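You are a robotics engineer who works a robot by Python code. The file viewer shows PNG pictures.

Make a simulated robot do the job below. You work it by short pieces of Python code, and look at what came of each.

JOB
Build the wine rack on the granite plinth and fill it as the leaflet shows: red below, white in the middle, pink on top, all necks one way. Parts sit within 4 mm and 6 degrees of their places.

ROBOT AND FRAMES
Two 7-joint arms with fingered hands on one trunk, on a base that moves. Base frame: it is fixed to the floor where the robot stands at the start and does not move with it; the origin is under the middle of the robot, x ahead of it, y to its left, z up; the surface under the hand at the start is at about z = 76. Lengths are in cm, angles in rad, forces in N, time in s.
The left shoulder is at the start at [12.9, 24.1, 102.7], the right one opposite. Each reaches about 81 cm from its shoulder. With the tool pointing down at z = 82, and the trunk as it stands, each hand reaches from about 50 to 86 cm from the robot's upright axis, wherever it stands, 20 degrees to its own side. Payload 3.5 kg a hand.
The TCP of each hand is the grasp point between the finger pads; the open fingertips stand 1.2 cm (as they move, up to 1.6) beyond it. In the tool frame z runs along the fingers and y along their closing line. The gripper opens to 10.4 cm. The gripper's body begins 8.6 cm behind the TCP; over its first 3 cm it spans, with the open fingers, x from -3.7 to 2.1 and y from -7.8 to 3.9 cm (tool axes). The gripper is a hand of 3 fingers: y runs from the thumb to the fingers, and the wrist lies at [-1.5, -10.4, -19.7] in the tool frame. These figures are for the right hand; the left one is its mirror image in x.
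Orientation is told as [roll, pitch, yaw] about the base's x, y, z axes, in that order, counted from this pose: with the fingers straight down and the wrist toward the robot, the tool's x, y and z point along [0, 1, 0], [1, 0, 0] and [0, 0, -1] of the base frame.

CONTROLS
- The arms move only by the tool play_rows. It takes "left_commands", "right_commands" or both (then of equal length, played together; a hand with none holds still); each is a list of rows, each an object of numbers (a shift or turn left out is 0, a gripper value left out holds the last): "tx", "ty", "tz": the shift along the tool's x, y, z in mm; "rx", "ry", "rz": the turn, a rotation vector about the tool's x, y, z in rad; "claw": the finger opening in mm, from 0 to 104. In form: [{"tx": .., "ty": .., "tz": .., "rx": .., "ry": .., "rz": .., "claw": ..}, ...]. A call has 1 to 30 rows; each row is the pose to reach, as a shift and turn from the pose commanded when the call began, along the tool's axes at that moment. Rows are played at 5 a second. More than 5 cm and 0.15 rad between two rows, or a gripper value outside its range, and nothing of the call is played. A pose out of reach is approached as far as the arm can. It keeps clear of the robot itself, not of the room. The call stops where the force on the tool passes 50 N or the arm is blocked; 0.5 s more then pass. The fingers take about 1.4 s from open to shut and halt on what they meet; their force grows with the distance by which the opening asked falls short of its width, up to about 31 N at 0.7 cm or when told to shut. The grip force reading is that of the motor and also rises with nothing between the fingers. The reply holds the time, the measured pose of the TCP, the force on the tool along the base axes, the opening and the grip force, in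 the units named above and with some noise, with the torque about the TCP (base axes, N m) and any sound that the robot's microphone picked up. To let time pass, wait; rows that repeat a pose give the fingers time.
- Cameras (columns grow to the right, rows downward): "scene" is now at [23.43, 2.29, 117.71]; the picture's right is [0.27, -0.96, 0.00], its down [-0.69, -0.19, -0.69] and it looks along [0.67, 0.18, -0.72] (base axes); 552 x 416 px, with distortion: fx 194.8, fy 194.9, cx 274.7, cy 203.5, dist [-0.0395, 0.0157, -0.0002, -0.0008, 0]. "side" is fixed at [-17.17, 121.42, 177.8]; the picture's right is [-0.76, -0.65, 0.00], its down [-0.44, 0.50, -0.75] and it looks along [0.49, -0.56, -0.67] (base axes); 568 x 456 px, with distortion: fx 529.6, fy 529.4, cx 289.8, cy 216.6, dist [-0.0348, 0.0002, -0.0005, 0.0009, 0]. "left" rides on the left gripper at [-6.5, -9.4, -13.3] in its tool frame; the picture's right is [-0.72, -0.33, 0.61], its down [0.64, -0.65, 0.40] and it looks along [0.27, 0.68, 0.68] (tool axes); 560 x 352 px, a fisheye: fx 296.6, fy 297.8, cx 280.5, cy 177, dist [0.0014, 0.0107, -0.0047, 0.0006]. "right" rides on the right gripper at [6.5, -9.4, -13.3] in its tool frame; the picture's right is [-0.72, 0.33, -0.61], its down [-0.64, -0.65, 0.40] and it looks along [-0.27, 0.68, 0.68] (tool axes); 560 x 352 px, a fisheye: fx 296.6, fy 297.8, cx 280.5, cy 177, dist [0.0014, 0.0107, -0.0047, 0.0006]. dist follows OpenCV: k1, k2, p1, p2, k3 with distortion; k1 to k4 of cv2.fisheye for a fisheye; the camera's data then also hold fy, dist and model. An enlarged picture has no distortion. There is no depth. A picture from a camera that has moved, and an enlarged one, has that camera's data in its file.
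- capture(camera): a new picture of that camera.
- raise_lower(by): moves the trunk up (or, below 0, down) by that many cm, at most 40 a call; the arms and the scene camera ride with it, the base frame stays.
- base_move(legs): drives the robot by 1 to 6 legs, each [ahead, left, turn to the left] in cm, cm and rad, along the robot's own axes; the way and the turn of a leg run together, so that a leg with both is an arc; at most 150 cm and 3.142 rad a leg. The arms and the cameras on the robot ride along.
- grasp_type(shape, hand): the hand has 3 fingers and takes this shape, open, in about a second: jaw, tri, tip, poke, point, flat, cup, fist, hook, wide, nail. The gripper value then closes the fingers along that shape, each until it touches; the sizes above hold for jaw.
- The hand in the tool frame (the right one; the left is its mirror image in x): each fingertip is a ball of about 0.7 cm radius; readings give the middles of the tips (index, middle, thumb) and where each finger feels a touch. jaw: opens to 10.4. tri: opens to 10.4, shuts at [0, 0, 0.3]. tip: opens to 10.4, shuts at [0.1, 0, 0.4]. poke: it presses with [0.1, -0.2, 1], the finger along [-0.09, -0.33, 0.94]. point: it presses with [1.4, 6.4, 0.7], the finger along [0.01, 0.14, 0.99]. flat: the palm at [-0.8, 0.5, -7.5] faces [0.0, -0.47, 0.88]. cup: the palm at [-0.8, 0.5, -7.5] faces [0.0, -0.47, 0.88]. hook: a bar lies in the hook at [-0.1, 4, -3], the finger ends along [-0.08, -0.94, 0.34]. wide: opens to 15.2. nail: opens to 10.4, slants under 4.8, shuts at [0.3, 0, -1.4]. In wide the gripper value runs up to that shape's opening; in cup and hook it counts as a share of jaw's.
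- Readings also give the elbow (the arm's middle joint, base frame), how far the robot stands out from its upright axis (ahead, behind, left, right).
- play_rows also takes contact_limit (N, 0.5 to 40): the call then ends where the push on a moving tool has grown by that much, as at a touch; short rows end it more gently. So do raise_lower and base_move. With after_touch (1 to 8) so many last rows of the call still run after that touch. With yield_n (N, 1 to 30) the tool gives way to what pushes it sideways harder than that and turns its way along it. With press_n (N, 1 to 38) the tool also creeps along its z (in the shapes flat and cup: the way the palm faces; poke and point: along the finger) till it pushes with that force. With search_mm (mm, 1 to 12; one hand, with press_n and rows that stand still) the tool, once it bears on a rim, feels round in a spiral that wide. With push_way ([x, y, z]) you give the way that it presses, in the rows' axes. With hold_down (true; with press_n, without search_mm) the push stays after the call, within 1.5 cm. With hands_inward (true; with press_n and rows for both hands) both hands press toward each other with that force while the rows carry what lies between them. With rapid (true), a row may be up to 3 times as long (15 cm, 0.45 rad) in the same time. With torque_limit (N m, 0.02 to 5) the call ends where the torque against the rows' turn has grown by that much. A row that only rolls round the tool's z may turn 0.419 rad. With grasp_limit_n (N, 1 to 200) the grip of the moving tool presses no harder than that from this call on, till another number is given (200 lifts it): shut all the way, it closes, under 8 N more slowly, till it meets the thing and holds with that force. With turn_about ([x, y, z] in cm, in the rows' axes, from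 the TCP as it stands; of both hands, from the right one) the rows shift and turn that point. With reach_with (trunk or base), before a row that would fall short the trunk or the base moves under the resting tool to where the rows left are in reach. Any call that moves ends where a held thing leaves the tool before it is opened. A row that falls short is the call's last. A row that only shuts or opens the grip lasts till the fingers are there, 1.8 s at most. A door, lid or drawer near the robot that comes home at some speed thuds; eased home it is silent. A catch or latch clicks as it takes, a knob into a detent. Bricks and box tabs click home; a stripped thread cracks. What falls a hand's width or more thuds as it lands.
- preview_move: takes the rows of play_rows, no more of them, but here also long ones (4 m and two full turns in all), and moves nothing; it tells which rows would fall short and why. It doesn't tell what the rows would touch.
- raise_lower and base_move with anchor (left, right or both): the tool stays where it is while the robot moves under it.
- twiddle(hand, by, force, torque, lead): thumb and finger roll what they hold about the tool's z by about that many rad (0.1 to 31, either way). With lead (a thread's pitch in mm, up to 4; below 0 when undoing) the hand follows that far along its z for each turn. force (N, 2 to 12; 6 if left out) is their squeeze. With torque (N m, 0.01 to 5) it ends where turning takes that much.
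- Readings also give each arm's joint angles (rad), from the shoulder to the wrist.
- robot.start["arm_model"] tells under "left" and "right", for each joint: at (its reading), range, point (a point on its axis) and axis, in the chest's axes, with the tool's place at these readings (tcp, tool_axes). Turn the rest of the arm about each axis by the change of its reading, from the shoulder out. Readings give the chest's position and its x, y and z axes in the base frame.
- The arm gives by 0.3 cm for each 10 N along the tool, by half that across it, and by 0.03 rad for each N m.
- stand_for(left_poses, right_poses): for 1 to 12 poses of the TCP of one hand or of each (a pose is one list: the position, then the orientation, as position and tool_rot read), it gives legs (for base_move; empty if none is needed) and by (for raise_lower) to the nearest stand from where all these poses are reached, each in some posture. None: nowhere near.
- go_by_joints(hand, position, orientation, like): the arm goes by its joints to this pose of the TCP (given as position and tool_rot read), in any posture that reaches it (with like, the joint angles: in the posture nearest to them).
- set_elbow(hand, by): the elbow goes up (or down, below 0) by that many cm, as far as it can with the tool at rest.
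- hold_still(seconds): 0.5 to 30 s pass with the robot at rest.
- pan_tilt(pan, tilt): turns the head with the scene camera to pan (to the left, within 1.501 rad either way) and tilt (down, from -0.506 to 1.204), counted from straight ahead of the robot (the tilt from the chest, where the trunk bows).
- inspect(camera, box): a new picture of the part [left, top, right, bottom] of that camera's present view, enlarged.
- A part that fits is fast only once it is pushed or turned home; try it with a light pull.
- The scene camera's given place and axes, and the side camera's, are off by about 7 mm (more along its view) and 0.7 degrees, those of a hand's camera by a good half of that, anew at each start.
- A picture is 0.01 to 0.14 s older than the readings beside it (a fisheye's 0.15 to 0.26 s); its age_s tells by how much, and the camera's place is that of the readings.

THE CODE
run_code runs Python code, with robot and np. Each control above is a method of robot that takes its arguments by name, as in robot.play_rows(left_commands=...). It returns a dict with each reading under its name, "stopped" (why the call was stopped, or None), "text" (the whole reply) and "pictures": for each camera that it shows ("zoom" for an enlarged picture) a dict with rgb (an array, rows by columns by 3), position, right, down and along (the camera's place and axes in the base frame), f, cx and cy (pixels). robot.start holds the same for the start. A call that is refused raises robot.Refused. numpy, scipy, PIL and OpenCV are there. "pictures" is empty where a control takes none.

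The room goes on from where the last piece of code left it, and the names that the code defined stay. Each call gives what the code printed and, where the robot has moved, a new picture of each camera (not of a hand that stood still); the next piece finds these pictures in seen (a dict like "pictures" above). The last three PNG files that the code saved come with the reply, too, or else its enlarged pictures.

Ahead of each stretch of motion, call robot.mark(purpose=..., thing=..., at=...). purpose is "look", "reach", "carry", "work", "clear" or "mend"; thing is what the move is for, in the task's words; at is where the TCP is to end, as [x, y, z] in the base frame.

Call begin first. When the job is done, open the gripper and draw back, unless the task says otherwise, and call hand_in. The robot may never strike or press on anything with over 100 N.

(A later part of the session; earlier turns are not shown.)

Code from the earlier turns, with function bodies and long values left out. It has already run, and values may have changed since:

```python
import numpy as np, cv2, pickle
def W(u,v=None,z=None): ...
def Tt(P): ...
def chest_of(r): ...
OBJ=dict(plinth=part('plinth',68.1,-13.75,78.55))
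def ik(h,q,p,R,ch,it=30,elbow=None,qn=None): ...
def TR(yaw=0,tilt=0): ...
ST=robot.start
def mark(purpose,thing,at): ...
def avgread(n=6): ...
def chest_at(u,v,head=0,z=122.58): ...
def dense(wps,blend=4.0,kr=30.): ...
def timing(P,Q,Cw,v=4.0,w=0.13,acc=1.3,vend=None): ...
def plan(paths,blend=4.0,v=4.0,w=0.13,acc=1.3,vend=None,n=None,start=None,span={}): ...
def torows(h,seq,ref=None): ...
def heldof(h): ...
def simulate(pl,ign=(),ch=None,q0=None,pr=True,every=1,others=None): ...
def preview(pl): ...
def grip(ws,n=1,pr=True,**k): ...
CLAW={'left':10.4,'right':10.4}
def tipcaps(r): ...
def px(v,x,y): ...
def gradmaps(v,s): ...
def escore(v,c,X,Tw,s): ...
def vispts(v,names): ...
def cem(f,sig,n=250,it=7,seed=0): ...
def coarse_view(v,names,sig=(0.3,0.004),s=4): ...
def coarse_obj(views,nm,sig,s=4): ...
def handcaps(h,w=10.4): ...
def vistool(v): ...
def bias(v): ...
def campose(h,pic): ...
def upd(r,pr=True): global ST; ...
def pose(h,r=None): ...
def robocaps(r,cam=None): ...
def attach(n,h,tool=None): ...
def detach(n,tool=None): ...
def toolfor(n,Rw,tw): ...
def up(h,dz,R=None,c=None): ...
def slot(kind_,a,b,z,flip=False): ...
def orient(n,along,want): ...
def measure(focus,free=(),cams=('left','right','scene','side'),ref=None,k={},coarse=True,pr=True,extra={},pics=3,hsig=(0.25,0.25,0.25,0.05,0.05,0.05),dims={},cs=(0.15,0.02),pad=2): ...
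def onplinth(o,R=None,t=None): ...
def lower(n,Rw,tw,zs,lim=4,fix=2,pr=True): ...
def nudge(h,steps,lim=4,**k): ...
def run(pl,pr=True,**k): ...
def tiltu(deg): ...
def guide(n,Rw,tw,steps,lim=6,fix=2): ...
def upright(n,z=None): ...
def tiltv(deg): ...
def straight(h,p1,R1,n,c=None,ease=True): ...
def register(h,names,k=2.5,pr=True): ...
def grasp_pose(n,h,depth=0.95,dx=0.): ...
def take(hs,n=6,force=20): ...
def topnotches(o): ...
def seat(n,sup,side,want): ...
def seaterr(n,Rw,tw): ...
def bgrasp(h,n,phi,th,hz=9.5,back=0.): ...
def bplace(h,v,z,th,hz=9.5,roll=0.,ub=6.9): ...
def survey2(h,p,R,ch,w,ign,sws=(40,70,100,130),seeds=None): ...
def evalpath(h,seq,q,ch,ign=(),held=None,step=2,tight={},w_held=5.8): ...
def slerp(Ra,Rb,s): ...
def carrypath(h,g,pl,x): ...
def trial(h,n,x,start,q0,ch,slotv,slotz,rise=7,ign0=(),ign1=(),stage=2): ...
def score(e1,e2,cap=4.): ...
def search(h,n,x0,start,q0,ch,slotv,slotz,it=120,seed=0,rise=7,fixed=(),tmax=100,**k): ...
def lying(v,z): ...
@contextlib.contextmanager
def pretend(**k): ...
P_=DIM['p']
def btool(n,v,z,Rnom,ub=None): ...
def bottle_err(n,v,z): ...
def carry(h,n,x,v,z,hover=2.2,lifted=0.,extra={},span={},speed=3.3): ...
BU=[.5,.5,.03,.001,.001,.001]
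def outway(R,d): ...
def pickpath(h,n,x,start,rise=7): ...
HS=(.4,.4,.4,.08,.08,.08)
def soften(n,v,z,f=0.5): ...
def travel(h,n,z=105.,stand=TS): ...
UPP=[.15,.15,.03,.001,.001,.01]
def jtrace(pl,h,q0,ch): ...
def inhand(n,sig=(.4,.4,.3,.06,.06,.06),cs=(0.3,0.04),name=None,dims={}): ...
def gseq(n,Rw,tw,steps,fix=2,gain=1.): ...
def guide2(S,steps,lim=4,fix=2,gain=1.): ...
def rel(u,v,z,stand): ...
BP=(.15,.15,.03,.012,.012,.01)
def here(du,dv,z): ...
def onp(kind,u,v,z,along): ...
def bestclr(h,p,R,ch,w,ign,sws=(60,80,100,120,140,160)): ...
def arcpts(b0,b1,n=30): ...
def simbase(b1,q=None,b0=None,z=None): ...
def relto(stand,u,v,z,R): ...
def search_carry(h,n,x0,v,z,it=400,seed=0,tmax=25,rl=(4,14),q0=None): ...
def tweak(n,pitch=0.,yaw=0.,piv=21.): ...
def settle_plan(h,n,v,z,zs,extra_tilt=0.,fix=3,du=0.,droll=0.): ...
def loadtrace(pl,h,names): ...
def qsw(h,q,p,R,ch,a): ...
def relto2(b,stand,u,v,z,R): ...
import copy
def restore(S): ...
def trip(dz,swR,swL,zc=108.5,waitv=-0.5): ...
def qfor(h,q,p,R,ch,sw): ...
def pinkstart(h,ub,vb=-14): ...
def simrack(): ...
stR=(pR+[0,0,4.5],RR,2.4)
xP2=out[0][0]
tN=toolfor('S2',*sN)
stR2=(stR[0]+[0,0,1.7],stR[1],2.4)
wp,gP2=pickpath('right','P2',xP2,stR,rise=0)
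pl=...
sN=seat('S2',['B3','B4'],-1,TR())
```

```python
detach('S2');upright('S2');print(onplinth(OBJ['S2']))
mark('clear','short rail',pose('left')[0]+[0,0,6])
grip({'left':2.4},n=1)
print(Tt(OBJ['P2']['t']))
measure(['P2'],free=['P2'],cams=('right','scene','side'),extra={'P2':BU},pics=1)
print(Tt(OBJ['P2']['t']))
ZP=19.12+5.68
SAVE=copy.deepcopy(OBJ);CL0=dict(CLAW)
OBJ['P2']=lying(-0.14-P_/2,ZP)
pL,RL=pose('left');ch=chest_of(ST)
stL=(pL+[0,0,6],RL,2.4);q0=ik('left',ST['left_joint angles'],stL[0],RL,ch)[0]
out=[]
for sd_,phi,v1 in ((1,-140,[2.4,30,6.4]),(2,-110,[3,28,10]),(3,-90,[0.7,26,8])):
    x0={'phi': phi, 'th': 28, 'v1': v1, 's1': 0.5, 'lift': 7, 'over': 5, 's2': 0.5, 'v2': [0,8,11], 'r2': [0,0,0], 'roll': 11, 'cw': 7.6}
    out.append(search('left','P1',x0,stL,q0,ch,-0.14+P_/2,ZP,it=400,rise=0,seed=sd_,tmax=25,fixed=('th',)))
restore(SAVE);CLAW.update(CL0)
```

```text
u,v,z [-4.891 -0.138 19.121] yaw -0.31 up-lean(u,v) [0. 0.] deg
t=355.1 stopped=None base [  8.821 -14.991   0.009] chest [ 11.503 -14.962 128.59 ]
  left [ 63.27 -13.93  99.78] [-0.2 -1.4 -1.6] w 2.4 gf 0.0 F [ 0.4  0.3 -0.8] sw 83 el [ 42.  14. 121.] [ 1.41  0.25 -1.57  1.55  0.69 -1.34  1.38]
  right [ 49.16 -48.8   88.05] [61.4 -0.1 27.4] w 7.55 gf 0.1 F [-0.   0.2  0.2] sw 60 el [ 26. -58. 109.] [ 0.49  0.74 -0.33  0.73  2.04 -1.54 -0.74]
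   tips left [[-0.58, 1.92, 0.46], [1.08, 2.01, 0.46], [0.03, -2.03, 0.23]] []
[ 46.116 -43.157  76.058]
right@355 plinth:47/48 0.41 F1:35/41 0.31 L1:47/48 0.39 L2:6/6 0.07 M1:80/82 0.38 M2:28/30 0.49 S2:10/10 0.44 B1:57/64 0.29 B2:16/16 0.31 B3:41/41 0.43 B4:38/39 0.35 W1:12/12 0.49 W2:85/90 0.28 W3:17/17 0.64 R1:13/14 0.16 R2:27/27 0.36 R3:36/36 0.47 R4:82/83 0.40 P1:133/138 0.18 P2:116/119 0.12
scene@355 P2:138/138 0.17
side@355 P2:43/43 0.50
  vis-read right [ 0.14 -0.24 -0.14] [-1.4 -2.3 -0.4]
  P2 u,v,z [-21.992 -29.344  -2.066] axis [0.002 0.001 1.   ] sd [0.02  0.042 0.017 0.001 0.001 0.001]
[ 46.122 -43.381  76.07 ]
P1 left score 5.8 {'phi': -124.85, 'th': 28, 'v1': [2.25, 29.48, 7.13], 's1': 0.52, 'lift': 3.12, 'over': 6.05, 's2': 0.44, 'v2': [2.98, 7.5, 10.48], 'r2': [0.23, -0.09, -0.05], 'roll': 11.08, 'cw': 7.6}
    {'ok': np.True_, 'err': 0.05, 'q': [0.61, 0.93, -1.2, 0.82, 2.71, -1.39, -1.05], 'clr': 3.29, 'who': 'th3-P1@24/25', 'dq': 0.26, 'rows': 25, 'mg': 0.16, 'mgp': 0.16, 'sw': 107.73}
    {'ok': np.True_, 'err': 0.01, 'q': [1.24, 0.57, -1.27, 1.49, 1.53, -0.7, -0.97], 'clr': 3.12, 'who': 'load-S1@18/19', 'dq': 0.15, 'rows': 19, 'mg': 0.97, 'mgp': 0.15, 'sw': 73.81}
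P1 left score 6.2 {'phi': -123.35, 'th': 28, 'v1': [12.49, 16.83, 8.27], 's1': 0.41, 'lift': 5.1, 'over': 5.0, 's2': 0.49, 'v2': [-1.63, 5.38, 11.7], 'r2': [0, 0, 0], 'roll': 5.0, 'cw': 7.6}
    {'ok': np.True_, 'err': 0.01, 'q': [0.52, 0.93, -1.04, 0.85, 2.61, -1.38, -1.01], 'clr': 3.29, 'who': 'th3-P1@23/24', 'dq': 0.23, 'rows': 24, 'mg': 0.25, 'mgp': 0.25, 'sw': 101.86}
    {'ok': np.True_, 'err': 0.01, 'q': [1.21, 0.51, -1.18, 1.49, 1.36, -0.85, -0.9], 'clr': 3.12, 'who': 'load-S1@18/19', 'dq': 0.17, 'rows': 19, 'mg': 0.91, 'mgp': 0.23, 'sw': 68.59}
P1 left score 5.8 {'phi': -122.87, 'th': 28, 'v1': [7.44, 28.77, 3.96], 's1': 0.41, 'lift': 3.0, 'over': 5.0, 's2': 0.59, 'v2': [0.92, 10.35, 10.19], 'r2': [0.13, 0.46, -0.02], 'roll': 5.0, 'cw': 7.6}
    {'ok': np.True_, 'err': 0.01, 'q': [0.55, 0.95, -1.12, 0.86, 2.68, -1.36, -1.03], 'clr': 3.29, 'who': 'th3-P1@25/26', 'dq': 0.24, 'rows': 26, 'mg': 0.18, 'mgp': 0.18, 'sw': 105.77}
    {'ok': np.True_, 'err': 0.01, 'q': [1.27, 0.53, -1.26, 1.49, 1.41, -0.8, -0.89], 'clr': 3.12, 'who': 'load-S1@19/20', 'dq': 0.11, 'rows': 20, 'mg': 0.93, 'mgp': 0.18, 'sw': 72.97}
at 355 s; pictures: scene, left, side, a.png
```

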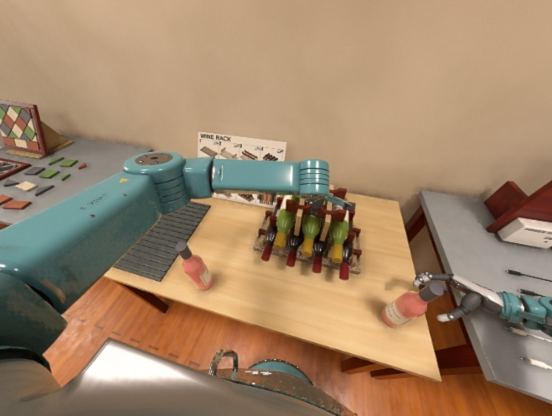

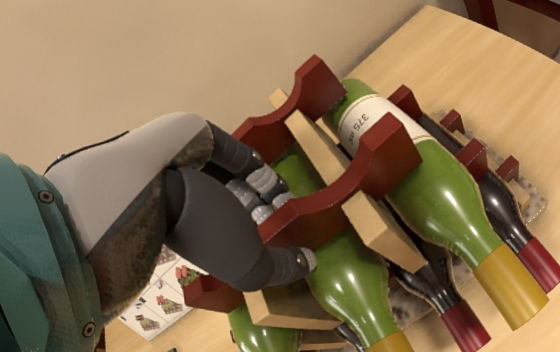

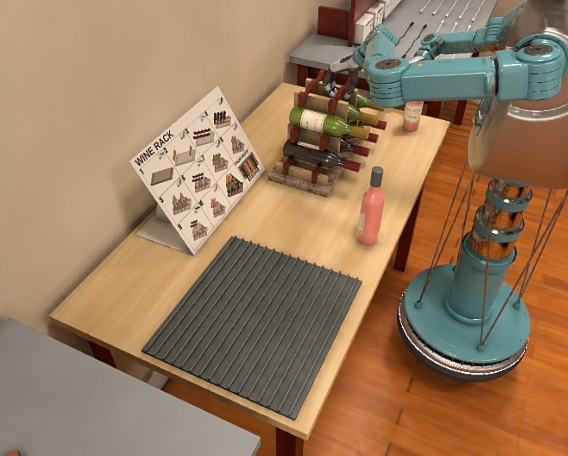

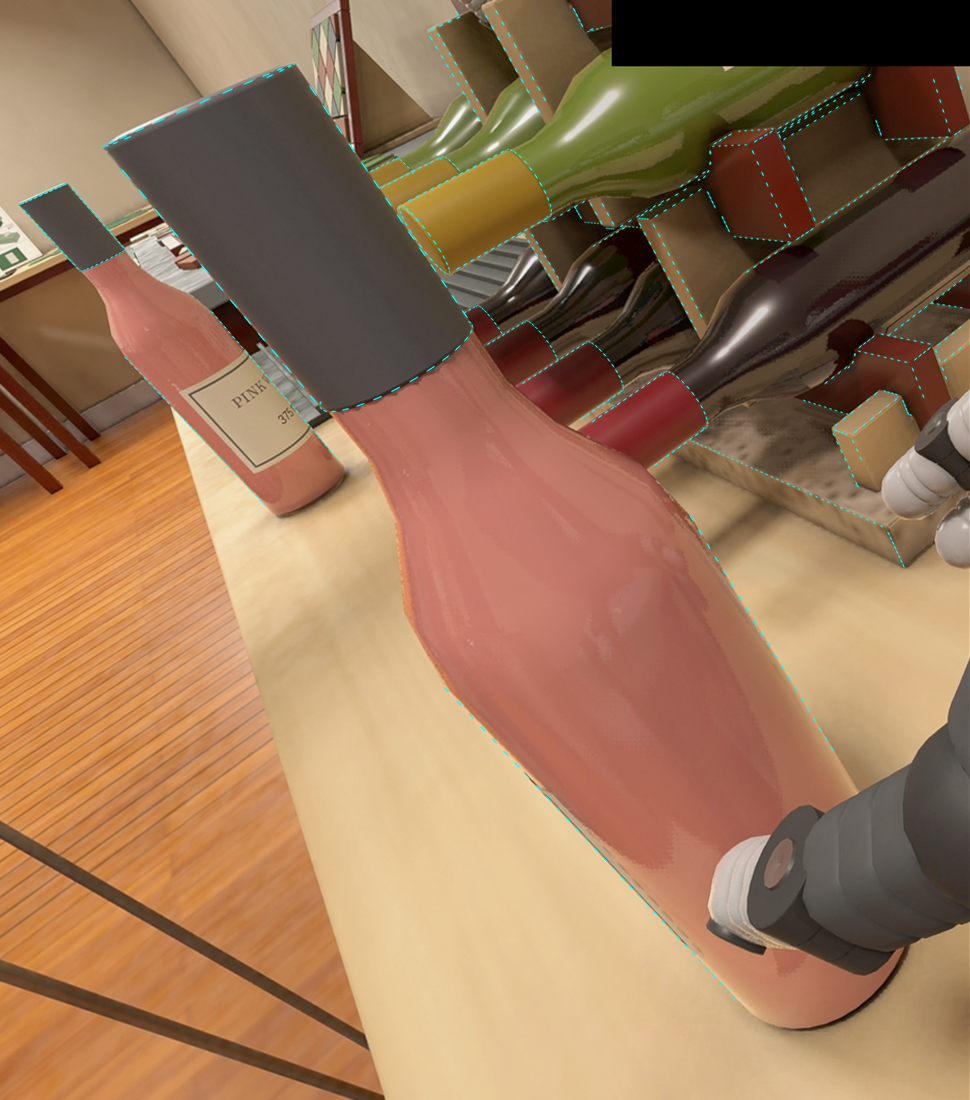

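```python
OBJ['P2']=lying(-0.14-P_/2,ZP)
base=dict(out[1][0]);base['roll']=11
for phi in (-123,-132,-140):
    for v1,s1 in (([12.5,16.8,8.3],0.41),([14,17,10],0.6),([16,14,10],0.75),([10,22,12],0.7)):
        x=dict(base,phi=phi,v1=v1,s1=s1)
        e1,e2=trial('left','P1',x,stL,q0,ch,-0.14+P_/2,ZP,rise=0)
        f=lambda e:'-' if not e else 'clr %.1f %s dq %.2f rows %d mg %.2f mgp %.2f err %.2f sw %.0f q %s'%(e['clr'],e['who'],e['dq'],e['rows'],e['mg'],e['mgp'],e['err'],e['sw'],np.round(e['q'],2))
        print(phi,v1,s1,'|',f(e1),'\n        ',f(e2))
restore(SAVE);CLAW.update(CL0)
```

```text
-123 [12.5, 16.8, 8.3] 0.41 | clr 3.3 th3-P1@23/24 dq 0.23 rows 24 mg 0.24 mgp 0.24 err 0.02 sw 102 q [ 0.52  0.94 -1.04  0.85  2.62 -1.37 -1.01] 
         clr 3.1 load-S1@18/19 dq 0.17 rows 19 mg 0.94 mgp 0.22 err 0.01 sw 67 q [ 1.16  0.54 -1.14  1.49  1.45 -0.78 -0.98]
-123 [14, 17, 10] 0.6 | clr 3.3 th3-P1@23/24 dq 0.35 rows 24 mg 0.33 mgp 0.32 err 0.02 sw 97 q [ 0.47  0.92 -0.91  0.85  2.53 -1.39 -0.97] 
         clr 3.1 load-S1@18/19 dq 0.17 rows 19 mg 0.92 mgp 0.29 err 0.01 sw 63 q [ 1.11  0.52 -1.06  1.49  1.41 -0.83 -0.99]
Traceback (most recent call last):
  File "code201", line 8, in <module>
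    print(phi,v1,s1,'|',f(e1),'\n        ',f(e2))
                        ~^^^^
  File "code201", line 7, in <lambda>
    f=lambda e:'-' if not e else 'clr %.1f %s dq %.2f rows %d mg %.2f mgp %.2f err %.2f sw %.0f q %s'%(e['clr'],e['who'],e['dq'],e['rows'],e['mg'],e['mgp'],e['err'],e['sw'],np.round(e['q'],2))
                                                                                                                                                                     ~^^^^^^
KeyError: 'sw'
at 355 s; pictures: none, as the robot has not moved
```

```python
restore(SAVE);OBJ['P2']=lying(-0.14-P_/2,ZP)
f=lambda e:'-' if not e or 'sw' not in e else 'clr %.1f %s dq %.2f rows %d mg %.2f mgp %.2f err %.2f sw %.0f q %s'%(e['clr'],e['who'],e['dq'],e['rows'],e['mg'],e['mgp'],e['err'],e['sw'],np.round(e['q'],2))
for phi in (-123,-130):
    for v1,s1 in (([12.5,16.8,8.3],0.45),([12,19,6],0.5),([10,22,4],0.55),([14,20,8],0.5),([9,17,8],0.45)):
        x=dict(base,phi=phi,v1=v1,s1=s1)
        e1,e2=trial('left','P1',x,stL,q0,ch,-0.14+P_/2,ZP,rise=0)
        print(phi,v1,s1,'|',f(e1),'\n        ',f(e2))
restore(SAVE);CLAW.update(CL0)
```

```text
-123 [12.5, 16.8, 8.3] 0.45 | clr 3.3 th3-P1@23/24 dq 0.24 rows 24 mg 0.25 mgp 0.25 err 0.01 sw 101 q [ 0.51  0.93 -1.02  0.85  2.61 -1.38 -1.  ] 
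         clr 3.1 load-S1@18/19 dq 0.17 rows 19 mg 0.94 mgp 0.23 err 0.01 sw 67 q [ 1.15  0.54 -1.13  1.49  1.45 -0.79 -0.98]
-123 [12, 19, 6] 0.5 | clr 3.3 th3-P1@23/24 dq 0.25 rows 24 mg 0.27 mgp 0.27 err 0.01 sw 101 q [ 0.5   0.93 -1.    0.85  2.6  -1.38 -1.  ] 
         clr 3.1 load-S1@18/19 dq 0.17 rows 19 mg 0.93 mgp 0.24 err 0.01 sw 66 q [ 1.14  0.53 -1.11  1.49  1.44 -0.79 -0.98]
-123 [10, 22, 4] 0.55 | clr 3.3 th3-P1@23/24 dq 0.30 rows 24 mg 0.26 mgp 0.26 err 0.01 sw 101 q [ 0.51  0.93 -1.01  0.85  2.6  -1.38 -1.  ] 
         clr 3.1 load-S1@18/19 dq 0.17 rows 19 mg 0.93 mgp 0.24 err 0.01 sw 66 q [ 1.15  0.53 -1.12  1.49  1.44 -0.79 -0.98]
-123 [14, 20, 8] 0.5 | clr 3.3 th3-P1@24/25 dq 0.30 rows 25 mg 0.31 mgp 0.31 err 0.02 sw 98 q [ 0.48  0.92 -0.95  0.85  2.56 -1.39 -0.98] 
         clr 3.1 load-S1@18/19 dq 0.17 rows 19 mg 0.92 mgp 0.27 err 0.01 sw 64 q [ 1.12  0.52 -1.08  1.49  1.42 -0.82 -0.99]
-123 [9, 17, 8] 0.45 | clr 3.3 th3-P1@22/23 dq 0.24 rows 23 mg 0.19 mgp 0.19 err 0.01 sw 105 q [ 0.55  0.95 -1.1   0.85  2.67 -1.36 -1.02] 
         clr 3.1 load-S1@18/19 dq 0.17 rows 19 mg 0.95 mgp 0.18 err 0.01 sw 70 q [ 1.19  0.55 -1.18  1.49  1.48 -0.75 -0.98]
-130 [12.5, 16.8, 8.3] 0.45 | clr 3.3 th3-P1@23/24 dq 0.36 rows 24 mg 0.45 mgp 0.17 err 1.12 sw 92 q [ 0.57  0.83 -0.92  0.71  2.41 -1.54 -1.  ] 
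         -
-130 [12, 19, 6] 0.5 | clr 3.3 th3-P1@23/24 dq 0.30 rows 24 mg 0.00 mgp 0.00 err 1.15 sw -94 q [ 0.79  0.55 -0.97  0.03  2.3  -1.84 -1.23] 
         -
-130 [10, 22, 4] 0.55 | clr 3.3 th3-P1@23/24 dq 0.43 rows 24 mg 0.00 mgp 0.00 err 1.16 sw -96 q [ 0.79  0.55 -0.94  0.03  2.27 -1.84 -1.23] 
         -
-130 [14, 20, 8] 0.5 | clr 3.3 th3-P1@24/25 dq 0.37 rows 25 mg 0.00 mgp 0.00 err 1.17 sw -99 q [ 0.79  0.55 -0.89  0.03  2.22 -1.84 -1.23] 
         -
-130 [9, 17, 8] 0.45 | clr 3.3 th3-P1@22/23 dq 0.36 rows 23 mg 0.38 mgp 0.17 err 1.11 sw 96 q [ 0.6   0.84 -1.02  0.71  2.48 -1.52 -1.02] 
         -
at 355 s; pictures: none, as the robot has not moved
```

```python
xP1=dict(base,phi=-122.5,v1=[12.5,17.5,8.3],s1=0.45,back=6.2)
wp,gP1=pickpath('left','P1',xP1,stL,rise=0)
gP2=bgrasp('right','P2',xP2['phi'],xP2['th'],hz=8.2)
pl=plan({'left':[stL]+wp,'right':[(gP2[0],gP2[1],7.4)]},blend=4,span={'right':(0.5,1.0)},vend=0.6,v=3.6,w=0.12)
q,mn,er=simulate(pl)
for x_,y_ in zip(pl['left'],pl['right']): print(Tt(x_[0]).round(1),round(x_[2],1),Tt(y_[0]).round(1))
print(jtrace(pl,'left',ST['left_joint angles'],chest_of(ST)).round(2))
_=preview(pl)
```

```text
rows 23 | l.th3-S2 0.4@0, r.th3-P2 0.7@21, l.mid3-B4 1.7@0, l.idx3-B3 2.5@0, l.th3-W3 2.7@0, l.th3-P1 3.1@20, l.idx3-P1 3.2@22, l.th3-B4 4.8@3, l.mid1-S1 5.1@0
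   left ikerr 0.01 end [ 0.69  0.86 -1.05  0.52  2.57 -1.61 -1.01] sw 97 margin [1.47 0.65 1.   0.48 0.3  0.4  1.63] maxstep 0.22
   right ikerr 0.01 end [ 0.31  0.7  -0.32  0.94  2.05 -1.39 -0.71] sw 62 margin [1.46 1.1  2.23 0.65 0.81 0.45 2.25] maxstep 0.04
[ 63.3 -13.9 100.7] 2.4 [ 49.3 -49.   87.9]
[ 63.3 -13.9 102.8] 2.4 [ 49.3 -49.   87.9]
[ 63.4 -12.7 105.6] 2.6 [ 49.3 -49.   87.9]
[ 63.7  -9.1 105.7] 3.1 [ 49.3 -49.   87.9]
[ 64.   -5.6 105.6] 3.6 [ 49.3 -49.   87.9]
[ 64.3  -2.  105.5] 4.1 [ 49.3 -49.   87.9]
[ 64.6   1.5 105.4] 4.6 [ 49.3 -49.   87.9]
[ 64.9   5.1 105.3] 5.2 [ 49.3 -49.   87.9]
[ 65.2   8.6 105.2] 5.7 [ 49.3 -49.   87.9]
[ 65.6  12.1 105.2] 6.2 [ 49.3 -49.   87.9]
[ 65.9  15.7 105.1] 6.7 [ 49.3 -49.   87.9]
[ 66.2  19.2 105. ] 7.2 [ 49.3 -49.   87.9]
[ 64.9  21.8 103.7] 7.6 [ 49.1 -48.7  87.7]
[ 62.2  22.  101.5] 7.6 [ 48.8 -48.2  87.4]
[59.4 22.1 99.3] 7.6 [ 48.4 -47.4  86.9]
[56.6 22.2 97.1] 7.6 [ 47.9 -46.6  86.4]
[53.8 22.3 94.9] 7.6 [ 47.5 -45.9  86. ]
[51.1 22.4 92.7] 7.6 [ 47.2 -45.3  85.6]
[48.9 22.5 91. ] 7.6 [ 46.9 -44.8  85.2]
[47.1 22.5 89.5] 7.6 [ 46.7 -44.3  85. ]
[45.8 22.6 88.5] 7.6 [ 46.5 -44.   84.8]
[45.  22.6 87.8] 7.6 [ 46.4 -43.8  84.6]
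[44.5 22.6 87.5] 7.6 [ 46.3 -43.6  84.5]
[[ 1.43  0.25 -1.56  1.57  0.71 -1.35  1.37]
 [ 1.46  0.26 -1.54  1.58  0.74 -1.39  1.36]
 [ 1.5   0.31 -1.5   1.63  0.8  -1.4   1.32]
 [ 1.49  0.44 -1.47  1.69  0.84 -1.32  1.26]
 [ 1.47  0.57 -1.44  1.73  0.9  -1.24  1.18]
 [ 1.45  0.68 -1.42  1.74  0.97 -1.14  1.07]
 [ 1.43  0.78 -1.39  1.72  1.08 -1.05  0.94]
 [ 1.41  0.87 -1.37  1.67  1.21 -0.98  0.78]
 [ 1.39  0.93 -1.34  1.59  1.37 -0.93  0.59]
 [ 1.36  0.97 -1.31  1.49  1.54 -0.91  0.37]
 [ 1.33  0.99 -1.27  1.35  1.71 -0.94  0.15]
 [ 1.31  0.98 -1.22  1.17  1.86 -1.02 -0.07]
 [ 1.26  0.98 -1.17  1.03  2.   -1.1  -0.25]
 [ 1.16  1.02 -1.14  1.06  2.11 -1.11 -0.34]
 [ 1.06  1.05 -1.11  1.06  2.21 -1.13 -0.44]
 [ 0.96  1.06 -1.08  1.03  2.32 -1.17 -0.55]
 [ 0.87  1.06 -1.06  0.99  2.41 -1.22 -0.65]
 [ 0.79  1.03 -1.05  0.91  2.48 -1.3  -0.75]
 [ 0.74  1.   -1.04  0.82  2.53 -1.38 -0.84]
 [ 0.71  0.96 -1.04  0.73  2.55 -1.46 -0.9 ]
 [ 0.7   0.91 -1.04  0.64  2.56 -1.53 -0.95]
 [ 0.69  0.88 -1.05  0.56  2.57 -1.58 -0.99]
 [ 0.69  0.86 -1.05  0.52  2.57 -1.61 -1.01]]
preview: every row is in reach
left fingertips at the last pose, as now bent (base frame): [[38.1, 32.7, 87.8], [38.4, 33.5, 86.3], [34.5, 34.2, 87.3]]
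right fingertips at the last pose, as now bent (base frame): [[59.1, -25.5, 85.0], [59.6, -26.0, 83.5], [52.8, -32.0, 84.5]]
at 355 s; pictures: scene, side
```

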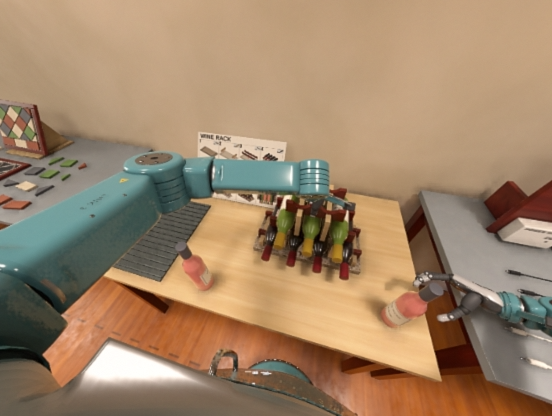

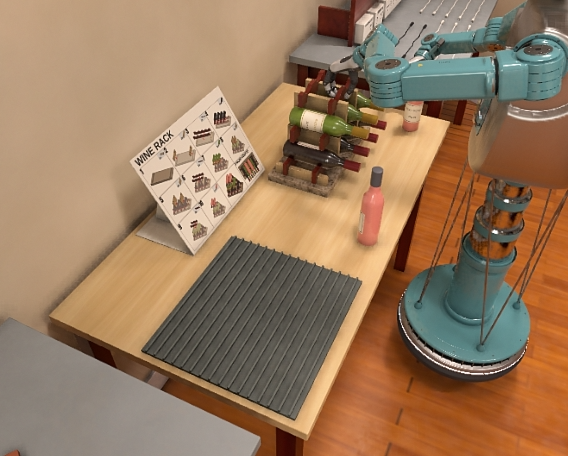

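```python
pl=plan({'left':[stL]+wp,'right':[(gP2[0],gP2[1],7.6)]},blend=4,span={'right':(0.5,1.0)},vend=0.6,v=3.6,w=0.12)
mark('reach','pink bottles',gP2[0])
r=run(pl)
measure(['P2'],free=['P2'],cams=('right','scene','side'),extra={'P2':BU},pics=1)
p,R=pose('right');o=OBJ['P2'];print('P2 in tool',(R.T@(o['t']+o['R'][:,2]*8.2-p)).round(2),(R.T@o['R'][:,2]).round(3))
print('wanted',(gP2[1].T@(o['t']+o['R'][:,2]*8.2-gP2[0])).round(2))
print(Tt(OBJ['P1']['t']))
measure(['P1'],free=['P1'],cams=('left','scene','side'),extra={'P1':BU},pics=1)
print(Tt(OBJ['P1']['t']))
```

```text
t=360.2 stopped=None base [  8.821 -14.991   0.009] chest [ 11.521 -14.936 128.5  ]
  left [44.33 22.65 87.37] [-62.   -0.1 -32.4] w 7.58 gf 0.0 F [ 0.6  0.  -0.4] sw 94 el [ 26.  31. 111.] [ 0.66  0.87 -0.97  0.57  2.52 -1.6  -0.98]
  right [ 45.91 -43.48  84.66] [62.3  0.2 27.4] w 7.55 gf 0.1 F [-0.1  0.4 -0.2] sw 62 el [ 21. -58. 106.] [ 0.28  0.7  -0.3   0.97  2.05 -1.38 -0.69]
   miss left [-0.21  0.03 -0.1 ] [-0.1 -1.   2. ]
   miss right [-0.38  0.16  0.11] [ 2.7  5.  -3.1]
right@360 plinth:4/4 0.39 F1:60/63 0.22 L1:46/48 0.32 L2:44/45 0.16 M1:71/72 0.31 M2:69/70 0.23 S1:4/4 0.64 S2:75/75 0.28 B1:49/49 0.35 B3:16/16 0.18 W1:43/43 0.19 W2:37/37 0.28 W3:30/34 0.52 R1:42/43 0.41 R2:14/14 0.43 R4:52/53 0.50 P1:91/92 0.50 P2:65/67 0.22
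scene@360 P2:135/136 0.17
side@360 P2:137/137 0.19
  vis-read right [ 0.17 -0.21 -0.06] [-0.7  0.3 -0.5]
  P2 u,v,z [-21.986 -29.215  -2.108] axis [0.001 0.    1.   ] sd [0.02  0.035 0.017 0.001 0.001 0.001]
P2 in tool [-0.15  0.26  0.5 ] [ 0.885 -0.003 -0.466]
wanted [-0.09  0.05  0.52]
[41.415 17.754 76.032]
left@360 plinth:36/37 0.37 F2:36/36 0.12 L1:33/33 0.23 M1:89/89 0.35 M2:9/9 0.25 B1:16/17 0.46 B2:64/65 0.13 B3:49/49 0.61 B4:33/33 0.47 W1:87/89 0.39 W2:43/51 0.87 W3:53/54 0.51 R1:102/102 0.47 R2:73/73 0.45 R3:63/64 0.25 R4:56/57 0.26 P1:118/120 0.12
scene@360 P1:120/125 0.25
side@360 R1:24/24 0.35 P1:74/74 0.17
  vis-read left [ 0.08 -0.03 -0.11] [2.5 2.1 7.4]
  P1 u,v,z [-26.649  31.831  -2.092] axis [-0.002 -0.001  1.   ] sd [0.025 0.036 0.019 0.001 0.001 0.001]
[41.468 17.794 76.044]
at 360 s; pictures: scene, right, left, side, a.png
```

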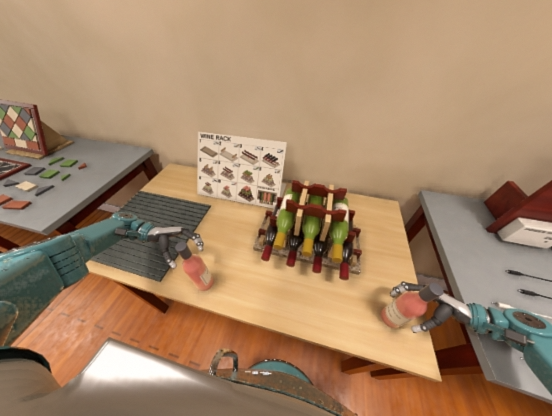

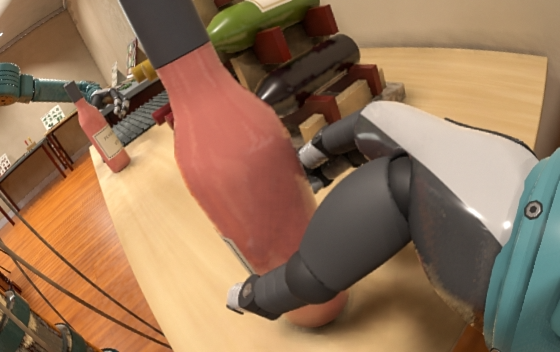

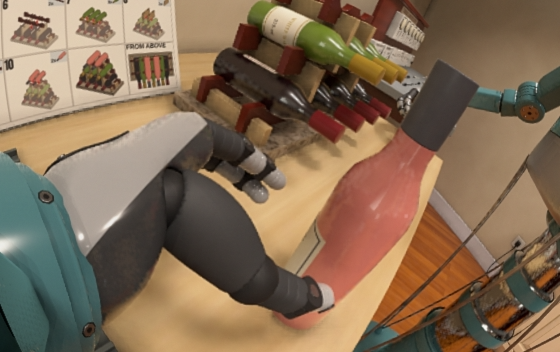

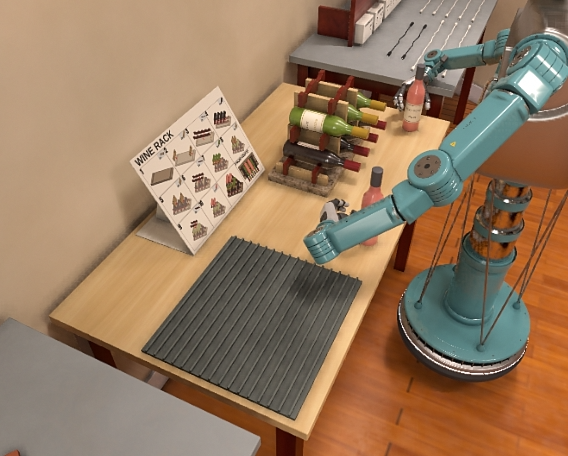

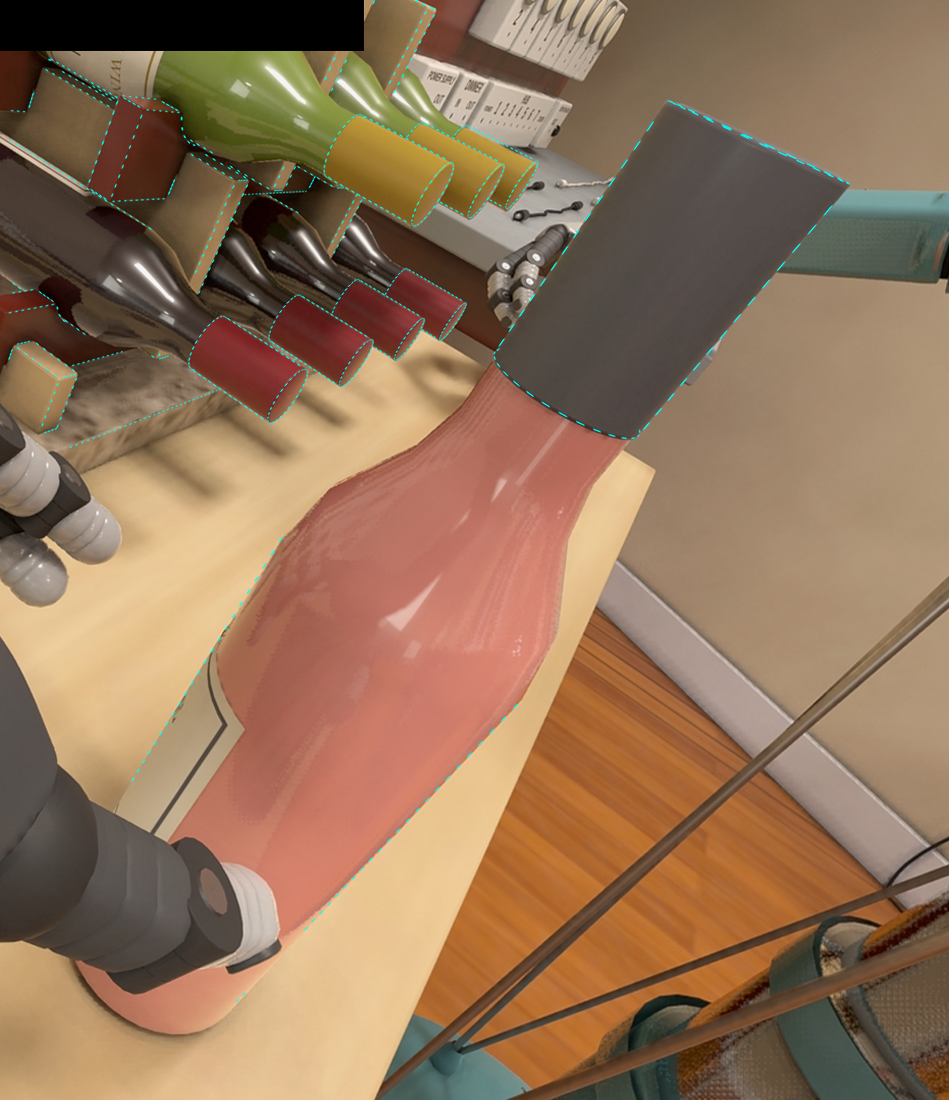

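```python
p,R=pose('right');p1=p+R@np.array([-0.04,0.24,0.05])
r=run({'right':[(p1,R,6.6),(p1,R,0.),(p1,R,0.),(p1,R,0.)]},grasp_limit_n=200)
print(r['right_grip_force'],r['right_grip_width'],r['right_fingertips'],r.get('right_touch'),CLAW)
measure(['P2'],free=['P2'],cams=('right','scene','side'),extra={'P2':BU},pics=1)
attach('P2','right');o=OBJ['P2'];print(o['t'].round(2),o['R'][:,2].round(3))
VP=-0.14
b,xP2c=search_carry('right','P2',xP2,VP-P_/2,ZP,rl=(8,13))
```

```text
t=362.1 stopped=None base [  8.821 -14.991   0.009] chest [ 11.505 -14.92  128.5  ]
  left [44.31 22.65 87.38] [-61.9  -0.  -32.4] w 7.58 gf 0.1 F [-0.  -0.1 -0.6] sw 94 el [ 26.  31. 111.] [ 0.66  0.87 -0.97  0.57  2.52 -1.59 -0.98]
  right [ 46.18 -43.36  84.74] [62.3  0.1 27.3] w 4.56 gf 30.8 F [-0.5  1.2  0.5] sw 61 el [ 22. -58. 106.] [ 0.29  0.69 -0.3   0.96  2.04 -1.38 -0.69]
   miss right [-0.1   0.21  0.2 ] [ 1.8 -1.8 -0.6]
   note: ['left_mean force: [0.09, 0.18, 0.04]', 'right_mean force: [-0.11, 0.68, 0.18]']
30.8 4.56 [[0.54, 3.13, 0.35], [-1.25, 3.2, 0.42], [0.07, -3.51, 0.26]] [[0.5, 2.73, 0.2], [-1.02, 2.81, 0.4], [-0.02, -3.01, 0.37]] {'left': np.float64(7.6), 'right': 0.0}
right@362 F1:59/64 0.18 L1:49/51 0.36 L2:36/38 0.14 M1:70/72 0.32 M2:69/70 0.25 S1:6/6 0.90 S2:80/80 0.24 B1:50/50 0.26 B3:22/23 0.38 W1:40/41 0.20 W2:37/37 0.26 W3:26/30 0.54 R1:40/41 0.44 R2:6/6 0.76 R4:53/53 0.44 P1:100/103 0.43 P2:64/66 0.18
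scene@362 P2:118/118 0.19
side@362 P2:124/124 0.16
  vis-read right [ 0.13 -0.17 -0.17] [-1.9  0.7 -1.5]
  P2 u,v,z [-21.994 -29.162  -2.082] axis [0.002 0.001 1.   ] sd [0.02  0.035 0.017 0.001 0.001 0.001]
[-7.36 -0.    4.3 ] [ 0.885 -0.001 -0.466]
P2 score -1.42 {'phi': 117.56, 'th': 28, 'v1': [1.64, -22.34, 6.77], 's1': 0.63, 'lift': 6.92, 'over': 5.03, 's2': 0.54, 'v2': [-2.73, 1.2, 10.68], 'r2': [0.12, -0.11, -0.01], 'roll': 12.13, 'cw': 7.6} 
    {'ok': np.True_, 'err': 0.01, 'q': [0.94, 0.39, -0.76, 1.49, 1.22, -1.01, -1.03], 'clr': 0.52, 'who': 'load-B3@18/19', 'dq': 0.15, 'rows': 19, 'mg': 0.79, 'mgp': 0.6, 'sw': 45.66}
at 362 s; pictures: scene, right, side, a.png
```

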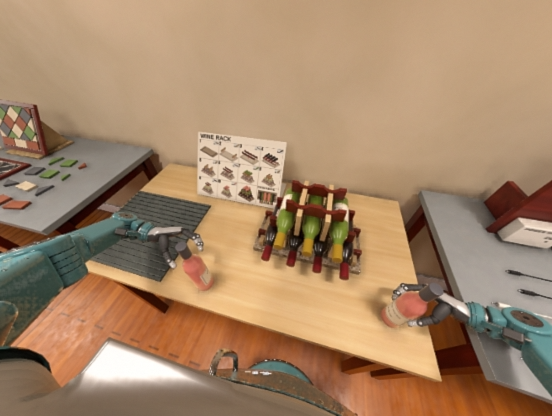

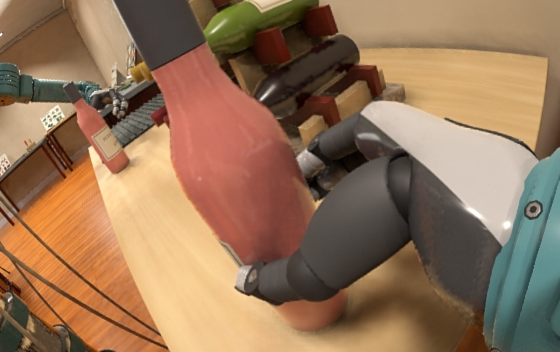

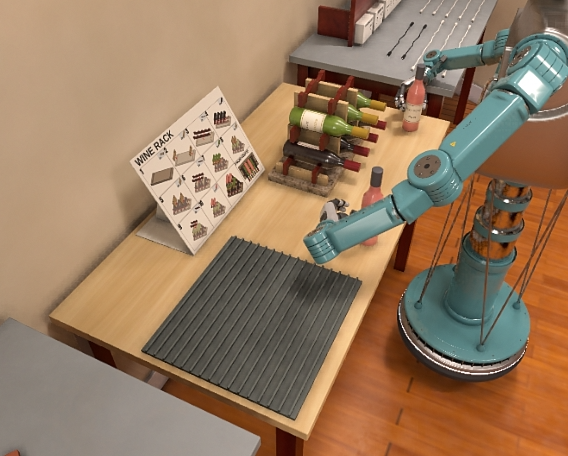

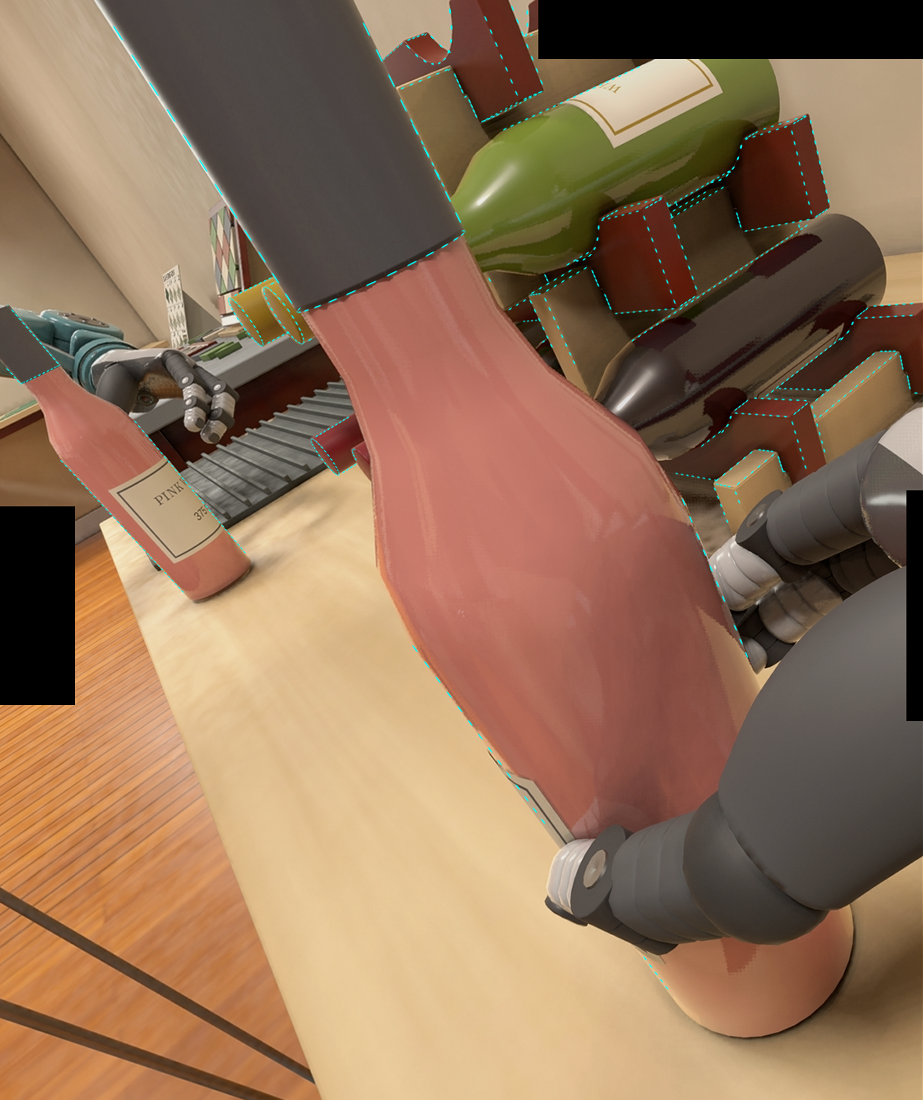

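```python
gP1=bgrasp('left','P1',xP1['phi'],xP1['th'],hz=8.2)
pl,gp=carry('right','P2',xP2c,VP-P_/2,ZP,hover=3.0,extra={'left':[(gP1[0],gP1[1],7.6)]},span={'left':(0.45,1.0)})
q,mn,er=simulate(pl,ign=())
print(loadtrace(pl,'right',['S1','S2','B3','W2','R4','table']))
for x_ in pl['right']: print(Tt(x_[0]).round(1),Tt(x_[1]@OBJ['P2']['R'][:,2]).round(2))
_=preview(pl)
```

```text
rows 23 | r.load-table 0.7@0, l.th3-P1 0.8@22, l.idx3-P1 0.9@18, r.load-S2 2.4@22, r.load-S1 2.4@22, r.load-B3 3.5@22, r.th3-S2 4.0@22, r.th3-B3 5.4@22, r.th3-S1 5.6@22
   right ikerr 0.01 end [ 0.99  0.39 -0.75  1.52  1.23 -1.07 -0.98] sw 45 margin [1.33 0.79 1.82 0.6  0.78 0.62 2.03] maxstep 0.14
   left ikerr 0.01 end [ 0.48  0.93 -0.95  0.86  2.57 -1.37 -0.98] sw 99 margin [1.63 1.27 1.59 0.52 0.29 0.41 2.01] maxstep 0.05
Traceback (most recent call last):
  File "code206", line 4, in <module>
    print(loadtrace(pl,'right',['S1','S2','B3','W2','R4','table']))
          ~~~~~~~~~^^^^^^^^^^^^^^^^^^^^^^^^^^^^^^^^^^^^^^^^^^^^^^^
  File "code147", line 4, in loadtrace
    X,r=objspheres(o,R@o['R'],p+R@o['t']);out.append(min((sdf(OBJ[n],X)-r).min() for n in names))
                                                     ~~~^^^^^^^^^^^^^^^^^^^^^^^^^^^^^^^^^^^^^^^^
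  File "code147", line 4, in <genexpr>
    X,r=objspheres(o,R@o['R'],p+R@o['t']);out.append(min((sdf(OBJ[n],X)-r).min() for n in names))
                                                              ~~~^^^
KeyError: 'table'
at 362 s; pictures: none, as the robot has not moved
```

```python
print(loadtrace(pl,'right',['S1','S2','B3','W2','R4','M1']))
for x_ in pl['right']: print(Tt(x_[0]).round(1),Tt(x_[1]@OBJ['P2']['R'][:,2]).round(2))
_=preview(pl)
```

```text
[12.9 12.9 12.8 12.2 10.8  9.8  9.6  9.9  9.2  8.7  8.3  6.7  5.6  4.3  3.5  3.6  3.9  3.4  3.4  3.6  3.3  2.7  2.4]
[ 46.3 -43.5  85.2] [0. 0. 1.]
[ 46.3 -43.5  86.7] [0. 0. 1.]
[ 46.3 -43.5  89. ] [-0.  0.  1.]
[ 46.6 -42.9  91.9] [-0.04  0.01  1.  ]
[ 47.4 -41.5  94.3] [-0.14  0.04  0.99]
[ 48.2 -40.   96.5] [-0.24  0.07  0.97]
[ 49.1 -38.4  98.6] [-0.33  0.09  0.94]
[ 49.9 -36.9 100.7] [-0.43  0.1   0.9 ]
[ 50.7 -35.4 102.8] [-0.52  0.11  0.85]
[ 51.5 -33.9 104.9] [-0.61  0.12  0.78]
[ 52.4 -32.4 107. ] [-0.69  0.12  0.72]
[ 53.2 -30.9 109.1] [-0.76  0.12  0.64]
[ 54.4 -29.3 110.3] [-0.82  0.12  0.56]
[ 56.2 -27.7 110.2] [-0.87  0.12  0.48]
[ 58.  -26.1 109.9] [-0.91  0.11  0.4 ]
[ 59.8 -24.5 109.5] [-0.94  0.1   0.32]
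[ 61.6 -22.9 109.2] [-0.97  0.08  0.23]
[ 63.2 -21.5 108.9] [-0.99  0.06  0.16]
[ 64.5 -20.4 108.7] [-0.99  0.04  0.1 ]
[ 65.6 -19.5 108.4] [-1.    0.02  0.05]
[ 66.3 -18.8 107.6] [-1.    0.01  0.02]
[ 66.6 -18.6 106.7] [-1.  0.  0.]
[ 66.7 -18.5 106.3] [-1.  0. -0.]
preview: every row is in reach
left fingertips at the last pose, as now bent (base frame): [[39.3, 26.8, 85.0], [39.6, 27.6, 83.5], [30.7, 29.7, 84.5]]
right fingertips at the last pose, as now bent (base frame): [[67.7, 3.8, 106.4], [69.2, 4.2, 107.3], [70.0, -2.2, 105.4]]
at 362 s; pictures: scene, side
```

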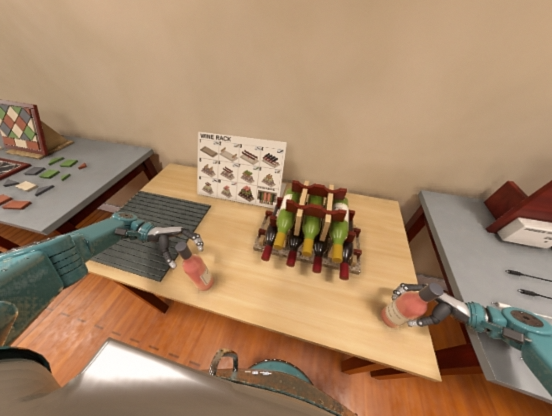

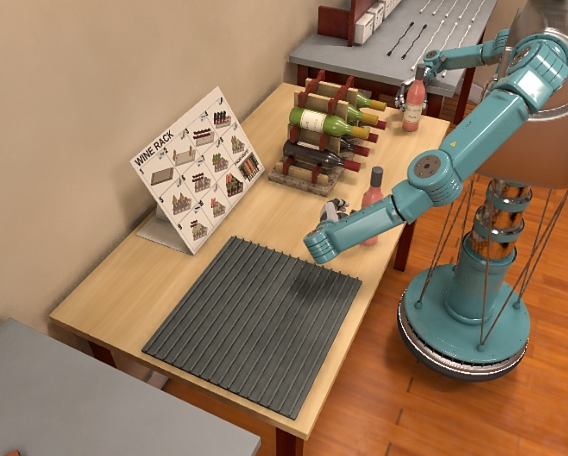

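```python
mark('carry','pink bottle',gp[0])
r=run(pl)
measure(['P2','S1','S2'],cams=('right','scene','side','left'),extra={'P2':HS},cs=(0.3,0.04),hsig=(.4,.4,.4,.1,.1,.1))
bottle_err('P2',VP-P_/2,ZP)
```

```text
t=367.1 stopped=None base [  8.821 -14.991   0.009] chest [ 11.465 -15.023 128.57 ]
  left [41.66 17.94 84.41] [-62.    0.1 -32.4] w 7.58 gf 0.0 F [-0.1  0.   0.1] sw 94 el [ 22.  31. 110.] [ 0.44  0.91 -0.85  0.87  2.49 -1.39 -0.95]
  right [ 66.66 -18.23 106.35] [-27.6 -12.2  90.2] w 4.37 gf 31.1 F [-0.2 -0.3 -6.5] sw 45 el [ 38. -48. 113.] [ 0.99  0.38 -0.76  1.52  1.23 -1.06 -0.97]
   miss right [0.01 0.27 0.05] [0.5 3.4 4.8]
   miss left [-0.   -0.1  -0.11] [1.  0.6 1.3]
right@367 plinth:6/6 0.44 L2:8/8 0.20 M2:10/10 0.05 S1:88/89 0.12 S2:94/94 0.28 B2:13/13 0.19 B3:117/117 0.16 B4:20/20 0.23 W1:18/32 0.20 W2:49/50 0.09 W3:66/69 0.17 R1:56/60 0.11 R2:16/17 0.33 R4:18/18 0.68 P2:71/74 0.07
scene@367 F1:6/6 0.23 L2:6/6 0.35 M1:44/44 0.24 M2:42/43 0.14 S1:112/115 0.13 S2:159/160 0.14 B2:3/3 0.15 B3:41/42 0.77 B4:136/144 0.45 W1:44/44 0.17 W2:33/33 0.46 W3:32/32 0.32 R2:3/3 1.36 R4:12/12 1.37 P2:89/89 0.18
side@367 S1:153/155 0.20 S2:152/156 0.15 B1:5/5 0.55 B3:109/109 0.41 B4:108/108 0.22 W1:25/25 0.04 W2:67/72 0.42 W3:47/48 0.38 R4:8/8 0.34 P2:124/126 0.27
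left@367 M1:13/13 0.83 S2:68/68 0.34 B2:10/10 0.64 B3:37/37 0.30 B4:27/28 0.59 W1:21/21 0.32 P1:5/5 0.26
  vis-read left [ 0.11  0.05 -0.02] [-0.3  1.3  0.5]
  vis-read right [ 0.01 -0.04 -0.03] [-1.9 -1.3  0.8]
  P2 u,v,z [ 7.068 -4.306 27.876] axis [-1.    -0.004 -0.008] sd [0.013 0.022 0.018 0.077 0.022 0.001]
  in-hand change P2 [-0.05 -0.16 -0.11] [ 3.17 -0.61 -1.68]
  bottle error at rear rail [0.02 0.08 3.06] front rail [0.02 0.04 2.98]
at 367 s; pictures: scene, right, left, side, a.png, b.png, c.png
```

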